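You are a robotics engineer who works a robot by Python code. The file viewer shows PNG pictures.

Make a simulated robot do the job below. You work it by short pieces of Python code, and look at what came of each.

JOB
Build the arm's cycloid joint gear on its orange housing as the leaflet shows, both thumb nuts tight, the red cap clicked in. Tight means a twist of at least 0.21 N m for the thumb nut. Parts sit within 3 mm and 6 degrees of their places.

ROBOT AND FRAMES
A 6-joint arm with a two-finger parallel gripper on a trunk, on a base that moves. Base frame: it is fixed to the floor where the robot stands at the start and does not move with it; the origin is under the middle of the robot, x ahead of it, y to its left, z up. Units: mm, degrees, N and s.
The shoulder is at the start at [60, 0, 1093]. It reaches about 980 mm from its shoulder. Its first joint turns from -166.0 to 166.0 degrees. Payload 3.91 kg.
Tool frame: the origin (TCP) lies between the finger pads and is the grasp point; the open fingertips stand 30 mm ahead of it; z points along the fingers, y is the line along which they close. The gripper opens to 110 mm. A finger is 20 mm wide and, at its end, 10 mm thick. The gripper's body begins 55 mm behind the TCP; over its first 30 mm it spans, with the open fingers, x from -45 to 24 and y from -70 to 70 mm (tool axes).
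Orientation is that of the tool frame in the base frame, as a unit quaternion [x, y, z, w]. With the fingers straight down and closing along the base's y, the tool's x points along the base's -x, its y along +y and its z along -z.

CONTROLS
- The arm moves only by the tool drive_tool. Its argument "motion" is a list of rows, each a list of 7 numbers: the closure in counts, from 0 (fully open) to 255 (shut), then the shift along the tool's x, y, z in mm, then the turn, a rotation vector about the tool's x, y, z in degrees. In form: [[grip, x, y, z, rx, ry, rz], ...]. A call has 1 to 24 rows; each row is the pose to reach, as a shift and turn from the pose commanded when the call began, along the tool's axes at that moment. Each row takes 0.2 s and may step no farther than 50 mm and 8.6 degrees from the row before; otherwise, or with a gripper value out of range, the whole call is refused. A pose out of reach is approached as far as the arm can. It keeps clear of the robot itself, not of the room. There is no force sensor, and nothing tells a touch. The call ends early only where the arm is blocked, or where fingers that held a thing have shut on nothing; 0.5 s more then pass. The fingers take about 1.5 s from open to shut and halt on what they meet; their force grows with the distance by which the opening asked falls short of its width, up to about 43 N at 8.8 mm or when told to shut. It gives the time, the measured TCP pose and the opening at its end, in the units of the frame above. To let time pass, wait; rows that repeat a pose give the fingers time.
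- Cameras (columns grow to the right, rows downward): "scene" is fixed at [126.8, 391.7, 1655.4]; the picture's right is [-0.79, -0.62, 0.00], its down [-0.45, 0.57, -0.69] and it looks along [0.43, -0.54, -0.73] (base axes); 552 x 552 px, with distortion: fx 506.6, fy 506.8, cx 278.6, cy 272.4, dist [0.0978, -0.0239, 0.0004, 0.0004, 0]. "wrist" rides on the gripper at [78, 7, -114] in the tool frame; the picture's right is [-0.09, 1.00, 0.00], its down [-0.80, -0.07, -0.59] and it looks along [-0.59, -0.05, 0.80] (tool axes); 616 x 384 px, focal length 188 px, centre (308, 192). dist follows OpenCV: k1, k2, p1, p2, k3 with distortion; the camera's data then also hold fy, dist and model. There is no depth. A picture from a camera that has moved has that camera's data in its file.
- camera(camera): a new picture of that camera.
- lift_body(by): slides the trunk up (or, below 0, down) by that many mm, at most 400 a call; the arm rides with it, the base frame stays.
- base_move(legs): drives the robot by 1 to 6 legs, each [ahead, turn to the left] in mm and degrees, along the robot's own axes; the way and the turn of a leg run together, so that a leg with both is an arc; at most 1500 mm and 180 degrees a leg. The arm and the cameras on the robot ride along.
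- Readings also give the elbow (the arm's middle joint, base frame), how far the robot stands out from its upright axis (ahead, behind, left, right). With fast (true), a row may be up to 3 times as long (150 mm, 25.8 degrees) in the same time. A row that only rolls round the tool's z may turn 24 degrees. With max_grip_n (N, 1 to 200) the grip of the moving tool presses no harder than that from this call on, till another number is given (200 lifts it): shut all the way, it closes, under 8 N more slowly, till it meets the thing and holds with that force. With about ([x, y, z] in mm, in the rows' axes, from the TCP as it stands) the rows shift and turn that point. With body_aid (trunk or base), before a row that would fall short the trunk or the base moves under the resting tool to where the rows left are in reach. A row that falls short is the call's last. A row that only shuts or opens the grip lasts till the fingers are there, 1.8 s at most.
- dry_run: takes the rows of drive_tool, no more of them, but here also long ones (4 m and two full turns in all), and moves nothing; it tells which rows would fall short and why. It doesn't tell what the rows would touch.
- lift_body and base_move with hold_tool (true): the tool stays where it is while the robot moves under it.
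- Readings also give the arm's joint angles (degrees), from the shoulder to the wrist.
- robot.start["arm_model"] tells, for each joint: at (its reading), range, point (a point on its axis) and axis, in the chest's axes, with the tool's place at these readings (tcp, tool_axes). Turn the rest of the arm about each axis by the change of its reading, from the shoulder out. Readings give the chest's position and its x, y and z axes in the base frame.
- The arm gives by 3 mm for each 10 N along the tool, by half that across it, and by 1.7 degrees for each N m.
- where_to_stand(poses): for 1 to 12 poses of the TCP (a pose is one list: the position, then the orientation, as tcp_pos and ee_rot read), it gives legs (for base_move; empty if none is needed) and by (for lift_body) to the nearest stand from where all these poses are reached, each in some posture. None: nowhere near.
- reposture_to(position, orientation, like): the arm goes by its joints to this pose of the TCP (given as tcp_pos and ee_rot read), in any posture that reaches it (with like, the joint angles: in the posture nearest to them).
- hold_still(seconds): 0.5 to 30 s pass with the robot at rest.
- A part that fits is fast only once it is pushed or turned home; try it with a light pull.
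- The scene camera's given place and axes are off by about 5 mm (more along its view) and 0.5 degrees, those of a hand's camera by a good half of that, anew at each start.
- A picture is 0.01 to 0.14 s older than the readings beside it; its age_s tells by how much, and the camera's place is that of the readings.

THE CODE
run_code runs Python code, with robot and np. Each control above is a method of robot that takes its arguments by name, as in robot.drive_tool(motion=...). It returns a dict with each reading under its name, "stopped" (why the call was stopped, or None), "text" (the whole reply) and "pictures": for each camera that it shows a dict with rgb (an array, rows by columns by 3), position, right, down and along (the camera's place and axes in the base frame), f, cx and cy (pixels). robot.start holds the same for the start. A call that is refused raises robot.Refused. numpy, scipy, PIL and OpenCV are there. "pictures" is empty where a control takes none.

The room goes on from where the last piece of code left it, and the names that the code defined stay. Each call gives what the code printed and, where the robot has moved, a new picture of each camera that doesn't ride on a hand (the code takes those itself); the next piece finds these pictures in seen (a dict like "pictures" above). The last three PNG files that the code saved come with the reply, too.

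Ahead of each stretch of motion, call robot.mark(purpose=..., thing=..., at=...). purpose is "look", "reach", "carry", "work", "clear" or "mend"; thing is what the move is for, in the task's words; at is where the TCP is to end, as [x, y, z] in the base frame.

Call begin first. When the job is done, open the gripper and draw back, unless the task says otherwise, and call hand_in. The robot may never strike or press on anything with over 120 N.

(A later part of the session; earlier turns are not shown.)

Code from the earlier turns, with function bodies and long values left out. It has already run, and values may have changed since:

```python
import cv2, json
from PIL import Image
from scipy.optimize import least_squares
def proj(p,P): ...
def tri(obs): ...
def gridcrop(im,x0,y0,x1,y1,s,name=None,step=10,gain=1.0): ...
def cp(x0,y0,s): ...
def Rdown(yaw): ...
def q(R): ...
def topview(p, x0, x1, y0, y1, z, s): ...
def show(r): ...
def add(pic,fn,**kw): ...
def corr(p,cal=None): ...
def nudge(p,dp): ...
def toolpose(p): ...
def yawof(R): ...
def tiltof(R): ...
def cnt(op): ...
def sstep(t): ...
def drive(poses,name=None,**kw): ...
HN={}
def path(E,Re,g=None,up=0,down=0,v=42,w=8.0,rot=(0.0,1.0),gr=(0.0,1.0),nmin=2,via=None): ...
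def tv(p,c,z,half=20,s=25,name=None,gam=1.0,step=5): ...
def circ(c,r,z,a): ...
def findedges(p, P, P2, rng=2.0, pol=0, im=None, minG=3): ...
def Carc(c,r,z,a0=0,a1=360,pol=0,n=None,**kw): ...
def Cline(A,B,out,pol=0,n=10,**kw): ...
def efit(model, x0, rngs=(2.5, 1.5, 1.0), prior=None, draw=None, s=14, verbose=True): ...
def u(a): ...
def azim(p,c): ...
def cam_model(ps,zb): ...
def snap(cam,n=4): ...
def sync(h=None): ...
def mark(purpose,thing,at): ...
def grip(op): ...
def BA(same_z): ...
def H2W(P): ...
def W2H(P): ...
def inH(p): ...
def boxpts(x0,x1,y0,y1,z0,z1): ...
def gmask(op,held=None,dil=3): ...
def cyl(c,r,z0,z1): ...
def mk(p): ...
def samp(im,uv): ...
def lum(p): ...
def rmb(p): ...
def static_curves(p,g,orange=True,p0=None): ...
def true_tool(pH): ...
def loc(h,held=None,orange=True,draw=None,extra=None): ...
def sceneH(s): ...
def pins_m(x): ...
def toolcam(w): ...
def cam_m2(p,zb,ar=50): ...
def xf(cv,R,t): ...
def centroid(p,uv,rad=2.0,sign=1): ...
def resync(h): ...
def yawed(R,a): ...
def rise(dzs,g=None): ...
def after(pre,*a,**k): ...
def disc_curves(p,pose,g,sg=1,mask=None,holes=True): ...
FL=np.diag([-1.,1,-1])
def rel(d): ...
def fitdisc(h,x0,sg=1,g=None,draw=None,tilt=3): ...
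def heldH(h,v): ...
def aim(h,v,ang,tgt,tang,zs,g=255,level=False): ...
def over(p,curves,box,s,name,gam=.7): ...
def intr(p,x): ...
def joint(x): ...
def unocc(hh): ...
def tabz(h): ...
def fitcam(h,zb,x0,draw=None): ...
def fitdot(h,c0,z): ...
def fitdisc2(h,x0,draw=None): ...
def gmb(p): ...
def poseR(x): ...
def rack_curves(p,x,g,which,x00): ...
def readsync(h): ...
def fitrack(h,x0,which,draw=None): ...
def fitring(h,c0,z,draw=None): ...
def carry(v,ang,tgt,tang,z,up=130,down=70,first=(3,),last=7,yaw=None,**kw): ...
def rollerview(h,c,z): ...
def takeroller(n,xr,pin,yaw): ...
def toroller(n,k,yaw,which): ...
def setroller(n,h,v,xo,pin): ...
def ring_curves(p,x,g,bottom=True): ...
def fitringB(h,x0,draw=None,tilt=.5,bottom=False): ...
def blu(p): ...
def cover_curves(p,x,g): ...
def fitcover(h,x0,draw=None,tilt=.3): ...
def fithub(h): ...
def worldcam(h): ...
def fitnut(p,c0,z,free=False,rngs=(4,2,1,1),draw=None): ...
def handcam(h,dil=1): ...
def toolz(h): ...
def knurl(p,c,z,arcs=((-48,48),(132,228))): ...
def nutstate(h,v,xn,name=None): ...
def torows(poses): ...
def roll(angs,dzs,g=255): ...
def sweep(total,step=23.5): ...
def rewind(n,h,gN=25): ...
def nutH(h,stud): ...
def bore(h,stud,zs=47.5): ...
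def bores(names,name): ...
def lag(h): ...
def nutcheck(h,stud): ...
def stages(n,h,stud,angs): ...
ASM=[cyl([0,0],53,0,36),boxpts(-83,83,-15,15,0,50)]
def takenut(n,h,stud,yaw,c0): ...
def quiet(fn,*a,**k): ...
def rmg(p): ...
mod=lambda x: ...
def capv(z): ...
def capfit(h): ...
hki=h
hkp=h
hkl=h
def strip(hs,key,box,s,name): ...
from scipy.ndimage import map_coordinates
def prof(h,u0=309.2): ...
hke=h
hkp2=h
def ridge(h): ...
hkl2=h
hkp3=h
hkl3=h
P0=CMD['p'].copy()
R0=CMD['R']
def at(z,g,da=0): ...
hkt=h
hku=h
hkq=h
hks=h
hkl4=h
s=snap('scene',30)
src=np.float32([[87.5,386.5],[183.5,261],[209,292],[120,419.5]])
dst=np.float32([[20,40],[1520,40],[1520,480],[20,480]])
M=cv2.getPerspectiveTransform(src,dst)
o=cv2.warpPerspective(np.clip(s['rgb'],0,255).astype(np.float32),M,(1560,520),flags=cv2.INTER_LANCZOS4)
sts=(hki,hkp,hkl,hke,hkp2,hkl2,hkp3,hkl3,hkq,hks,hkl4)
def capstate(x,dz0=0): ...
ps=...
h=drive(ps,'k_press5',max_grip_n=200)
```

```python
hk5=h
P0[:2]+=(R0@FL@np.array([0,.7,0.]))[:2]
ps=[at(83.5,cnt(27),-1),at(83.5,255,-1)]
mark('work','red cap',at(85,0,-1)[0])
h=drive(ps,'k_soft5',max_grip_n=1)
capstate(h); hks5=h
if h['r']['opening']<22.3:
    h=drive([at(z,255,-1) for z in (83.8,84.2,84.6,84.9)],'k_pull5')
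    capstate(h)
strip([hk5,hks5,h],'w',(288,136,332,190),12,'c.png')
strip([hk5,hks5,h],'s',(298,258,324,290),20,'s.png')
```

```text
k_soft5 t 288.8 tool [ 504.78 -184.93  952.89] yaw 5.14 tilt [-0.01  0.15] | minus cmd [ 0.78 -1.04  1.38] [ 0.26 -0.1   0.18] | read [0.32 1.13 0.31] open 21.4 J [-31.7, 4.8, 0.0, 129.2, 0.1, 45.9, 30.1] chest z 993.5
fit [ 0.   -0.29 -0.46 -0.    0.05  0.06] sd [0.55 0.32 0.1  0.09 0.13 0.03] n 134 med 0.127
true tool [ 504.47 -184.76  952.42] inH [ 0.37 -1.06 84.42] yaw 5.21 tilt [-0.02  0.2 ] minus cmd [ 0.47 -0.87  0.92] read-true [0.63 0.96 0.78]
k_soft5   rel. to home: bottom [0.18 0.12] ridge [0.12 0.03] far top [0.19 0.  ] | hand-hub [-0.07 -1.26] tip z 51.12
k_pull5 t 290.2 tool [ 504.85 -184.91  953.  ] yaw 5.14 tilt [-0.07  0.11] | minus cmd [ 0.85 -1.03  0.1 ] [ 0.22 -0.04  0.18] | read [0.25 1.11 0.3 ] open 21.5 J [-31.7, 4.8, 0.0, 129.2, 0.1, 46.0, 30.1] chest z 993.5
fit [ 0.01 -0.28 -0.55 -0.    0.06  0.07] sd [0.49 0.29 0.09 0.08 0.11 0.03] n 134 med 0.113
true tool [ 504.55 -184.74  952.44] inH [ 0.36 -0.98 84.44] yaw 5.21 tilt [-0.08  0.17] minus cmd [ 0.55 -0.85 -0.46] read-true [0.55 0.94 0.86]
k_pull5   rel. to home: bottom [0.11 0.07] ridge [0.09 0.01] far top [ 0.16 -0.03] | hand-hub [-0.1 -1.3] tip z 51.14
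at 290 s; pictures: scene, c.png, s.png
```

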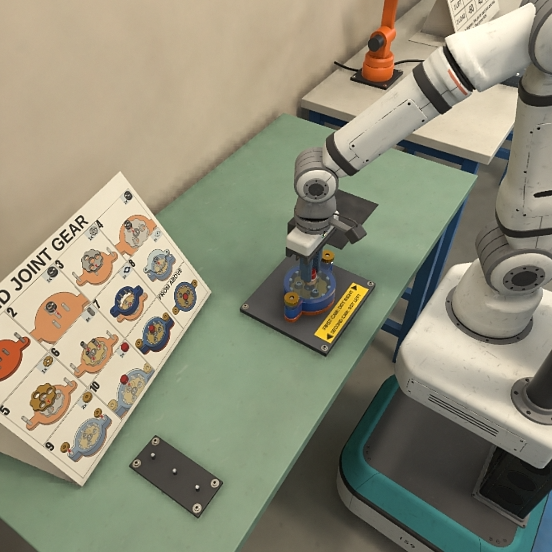

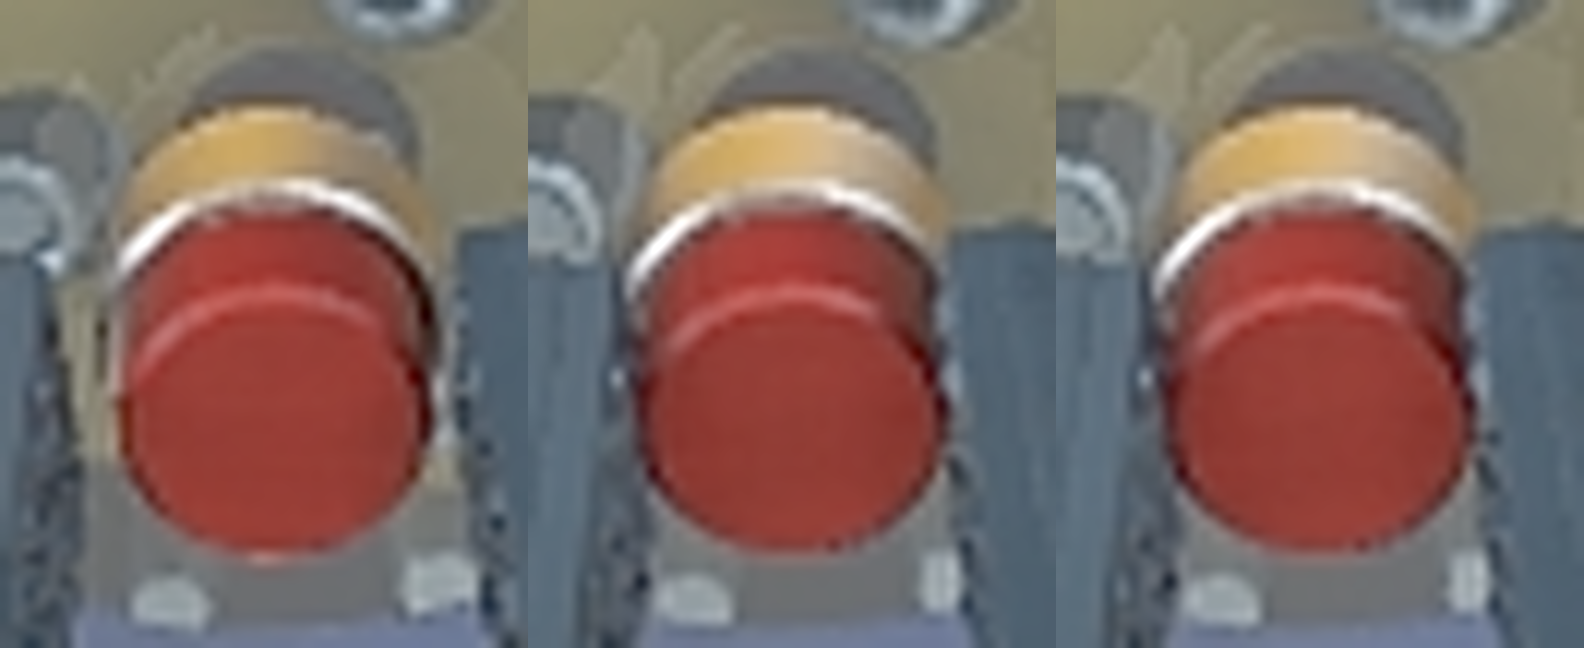

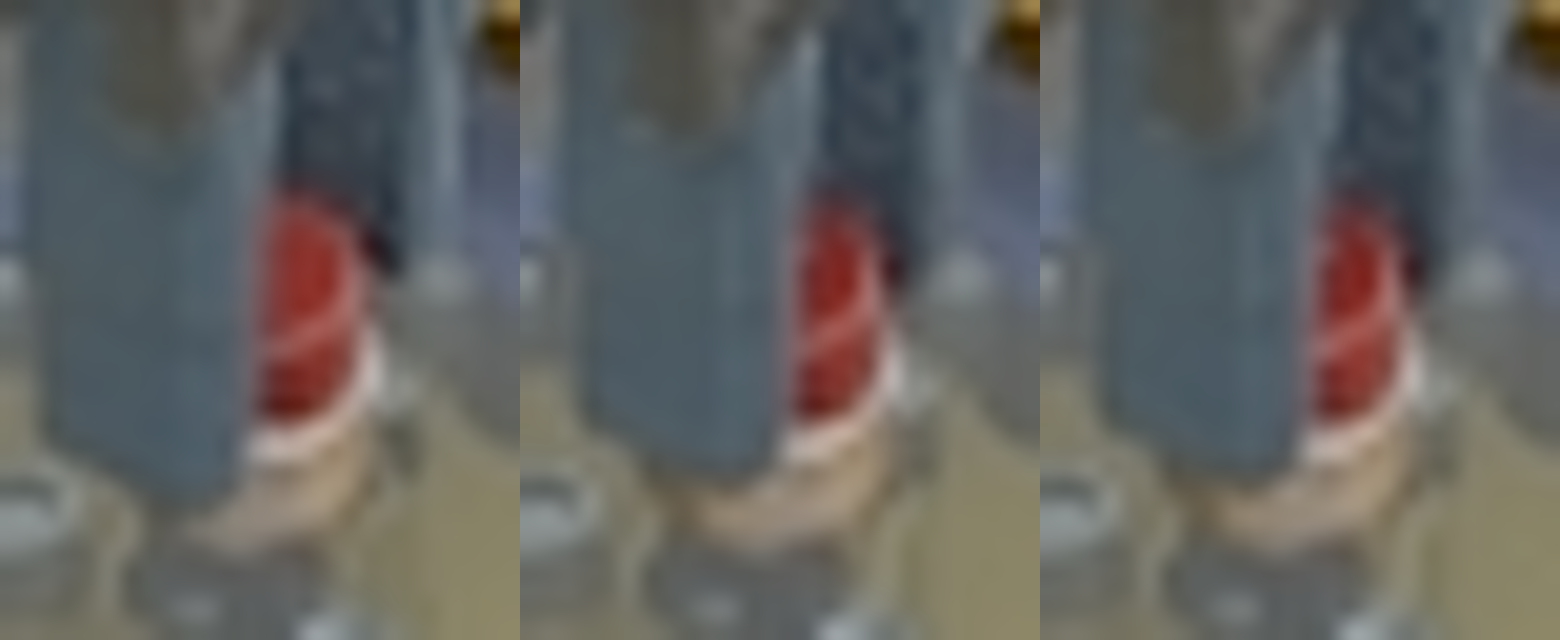

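```python
hkl5=h
E=at(215,0,-1)[0]
mark('clear','red cap',E)
h=drive([at(84.9,cnt(36),-1)],'k_rel',max_grip_n=200)
capstate(h); hkr=h
if h['r']['opening']>30:
    h=drive(path(E,R0,cnt(70),gr=(.1,.9)),'k_away')
    capstate(h)
gridcrop(h['w']['rgb'],235,70,385,175,8,'c.png')
gridcrop(h['s']['rgb'],275,245,345,325,12,'s.png')
```

```text
k_rel t 291.6 tool [ 504.71 -183.96  953.9 ] yaw 5.13 tilt [-0.29  0.04] | minus cmd [ 0.72 -0.08  1.  ] [0.15 0.18 0.18] | read [ 0.99  1.06 -0.3 ] open 35.3 J [-31.7, 4.9, 0.0, 129.0, 0.1, 46.1, 30.1] chest z 993.5
fit [ 0.73 -0.13 -1.04  0.2   0.08  0.08] sd [0.68 0.36 0.11 0.1  0.16 0.03] n 133 med 0.132
true tool [ 505.02 -184.4   953.13] inH [ 0.05 -0.49 85.13] yaw 5.21 tilt [-0.1   0.14] minus cmd [ 1.02 -0.51  0.23] read-true [0.68 1.5  0.47]
k_rel     rel. to home: bottom [-0.08 -0.  ] ridge [ 0.1  -0.03] far top [-0.14  0.1 ] | hand-hub [-0.41 -0.81] tip z 51.83
k_away t 293.0 tool [ 504.58 -184.61 1084.19] yaw 5.19 tilt [-0.01  0.13] | minus cmd [ 0.58 -0.72  1.19] [ 0.23 -0.11  0.23] | read [-0.28 -0.49  1.11] open 69.9 J [-31.7, -4.6, 0.0, 116.8, 0.1, 67.7, 30.1] chest z 993.5
fit [ 0.43 -0.1  -0.78 -0.03  0.07  0.05] sd [0.97 0.66 0.24 0.11 0.15 0.04] n 160 med 0.128
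true tool [ 504.44 -184.84 1083.35] inH [  0.45  -1.11 215.35] yaw 5.24 tilt [-0.05  0.19] minus cmd [ 0.44 -0.96  0.35] read-true [-0.14 -0.26  1.95]
k_away    rel. to home: bottom [0.96 0.94] ridge [1.17 1.03] far top [-0.04  0.04] | hand-hub [ 0.17 -1.65] tip z 182.05
at 293 s; pictures: scene, c.png, s.png
```

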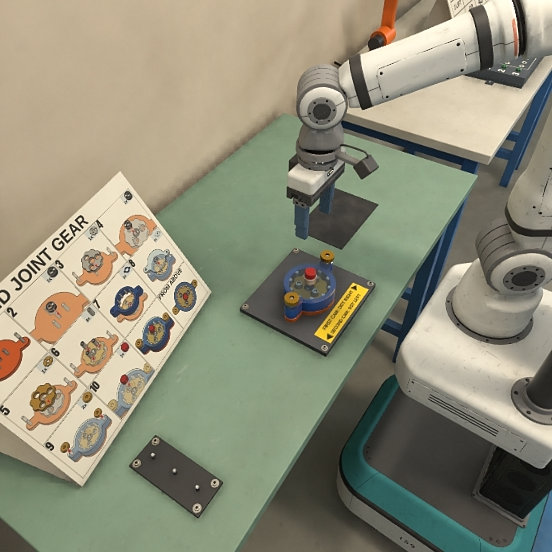

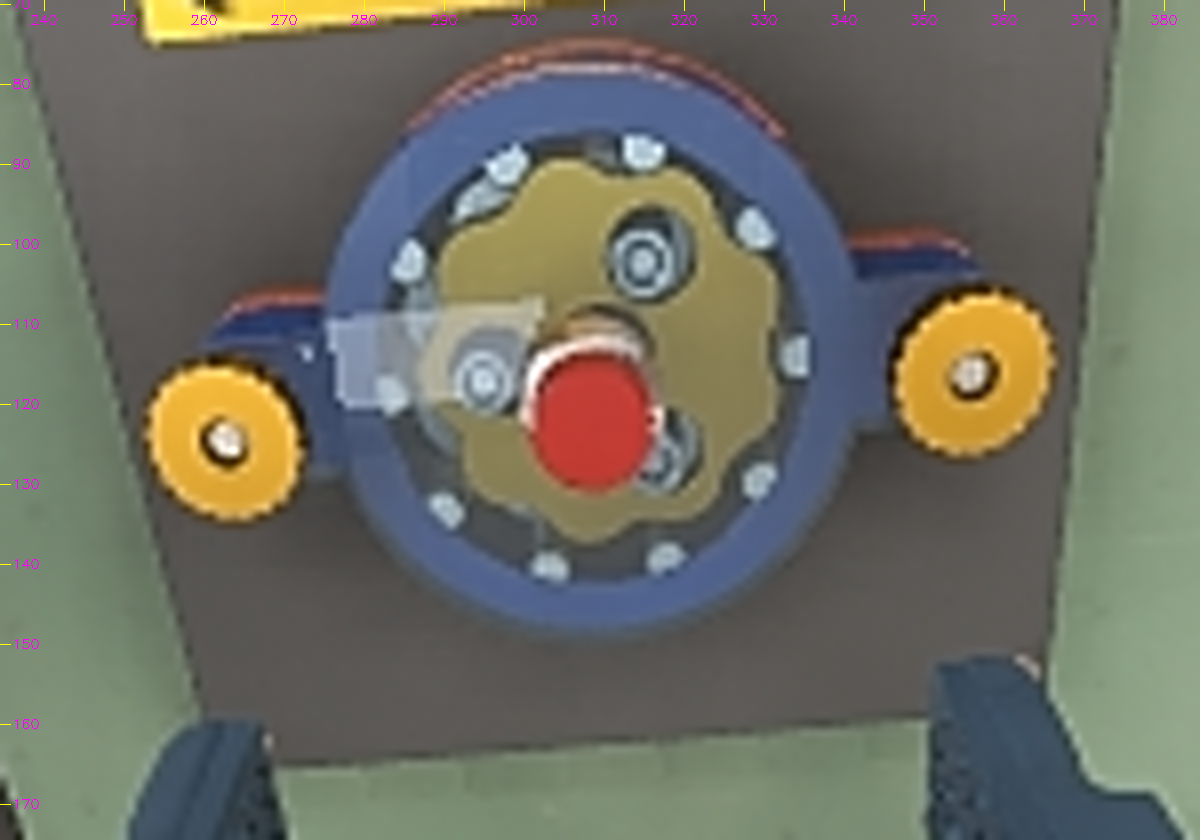

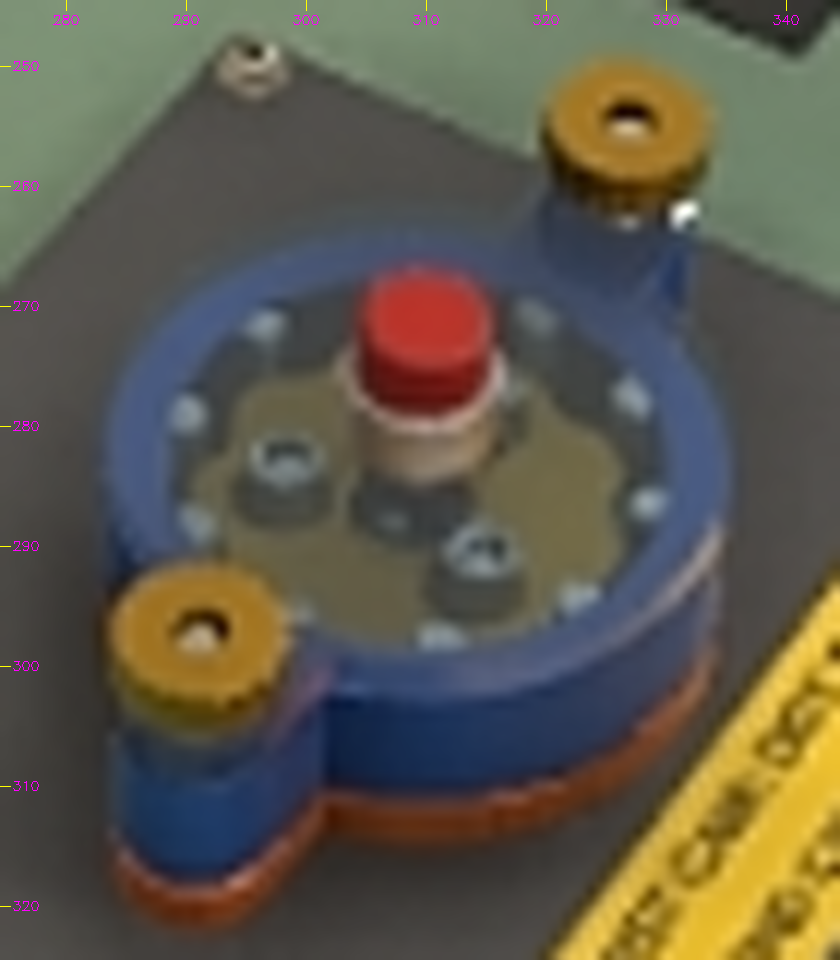

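```python
s=snap('scene',12)
def edge(im):
    v=im[264:273,312:314,0].mean(1); lo=v[:2].mean(); hi=v[6:8].mean(); t=(v-lo)/(hi-lo); i=np.argmax(t>.5); return 264+i-1+(.5-t[i-1])/(t[i]-t[i-1]), np.round(v).astype(int)
for n,im in (('loose',hke['s']['rgb']),('loose2',hkq['s']['rgb']),('home',hk5['s']['rgb']),('released',hkr['s']['rgb']),('now',s['rgb'])): print(n,edge(im))
a_=HN['k_hover']['s']['rgb']
for nm,(x0,y0,x1,y1) in dict(right=(317,246,337,266),left=(281,288,301,308)).items():
    A=a_[y0:y1,x0:x1,0].astype(np.float32); B=s['rgb'][y0:y1,x0:x1,0].astype(np.float32)
    print(nm,cv2.findTransformECC(A,B,np.eye(2,3,dtype=np.float32),cv2.MOTION_TRANSLATION,(3,100,1e-6),None,1))
pp=h['cH']; a=np.arange(0,360,10)
over(pp,[circ([.25,-.45],10.5,62,a),circ([.4,.25],13.2,48.6,a)],(292,102,326,138),24,'o.png')
Image.fromarray(np.hstack([np.clip(robot.start['pictures']['scene']['rgb'],0,255).astype(np.uint8),np.clip(s['rgb'],0,255).astype(np.uint8)])).resize((1656,828),Image.LANCZOS).save('s.png')
```

```text
loose (np.float64(266.99789915966386), array([ 26,  29,  38,  67,  88, 100, 106, 107, 108]))
loose2 (np.float64(268.3397435897436), array([ 75,  71,  78,  87,  85,  99, 105, 108, 109]))
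home (np.float64(267.57608695652175), array([ 26,  26,  29,  46,  80,  96, 102, 107, 107]))
released (np.float64(267.4418429003021), array([ 29,  32,  33,  59, 100, 113, 122, 126, 126]))
now (np.float64(267.5464015151515), array([ 73,  72,  78, 103, 147, 168, 180, 184, 183]))
right (0.9661503061938872, array([[ 1.  ,  0.  , -0.04],
       [ 0.  ,  1.  ,  0.08]], dtype=float32))
left (0.9972910394918423, array([[1.  , 0.  , 0.03],
       [0.  , 1.  , 0.04]], dtype=float32))
at 293 s; pictures: o.png, s.png
```

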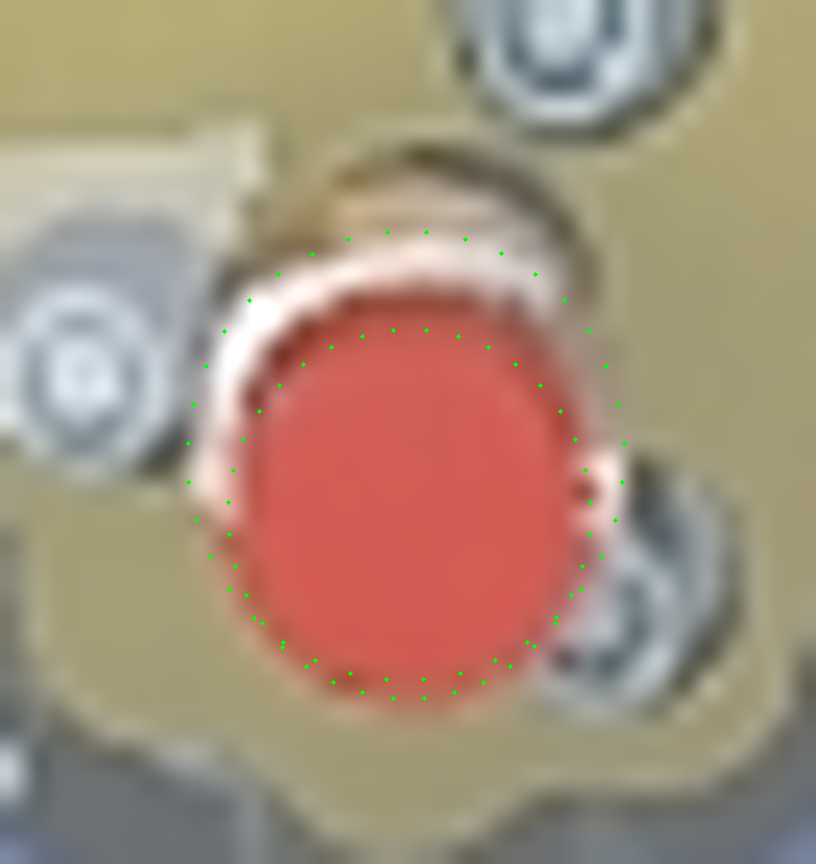

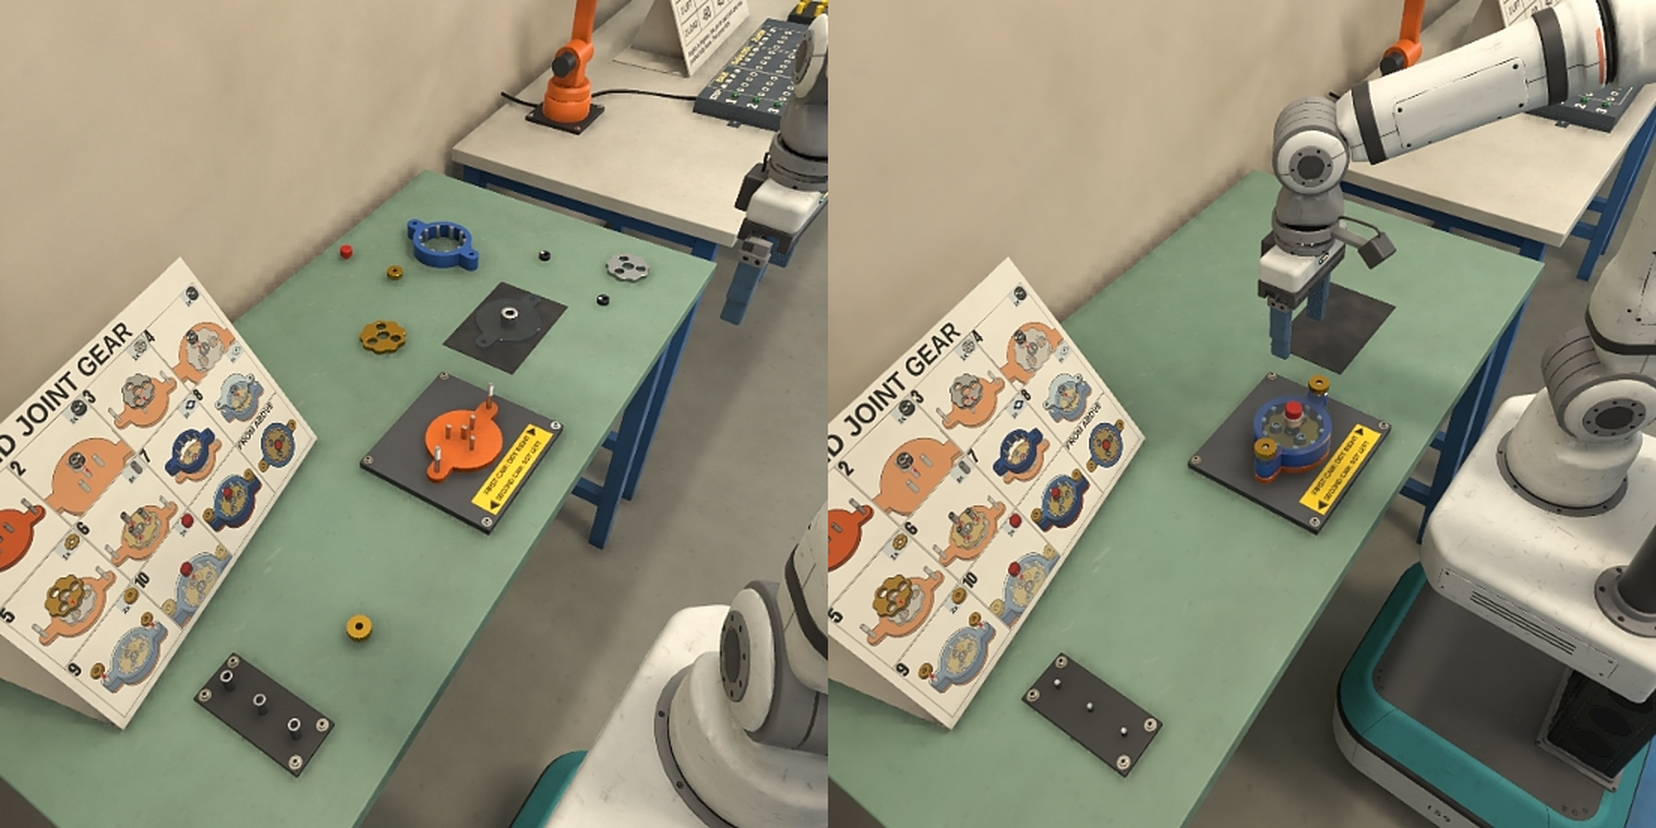

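Request:
hand_in()

```text
Handed in.
```

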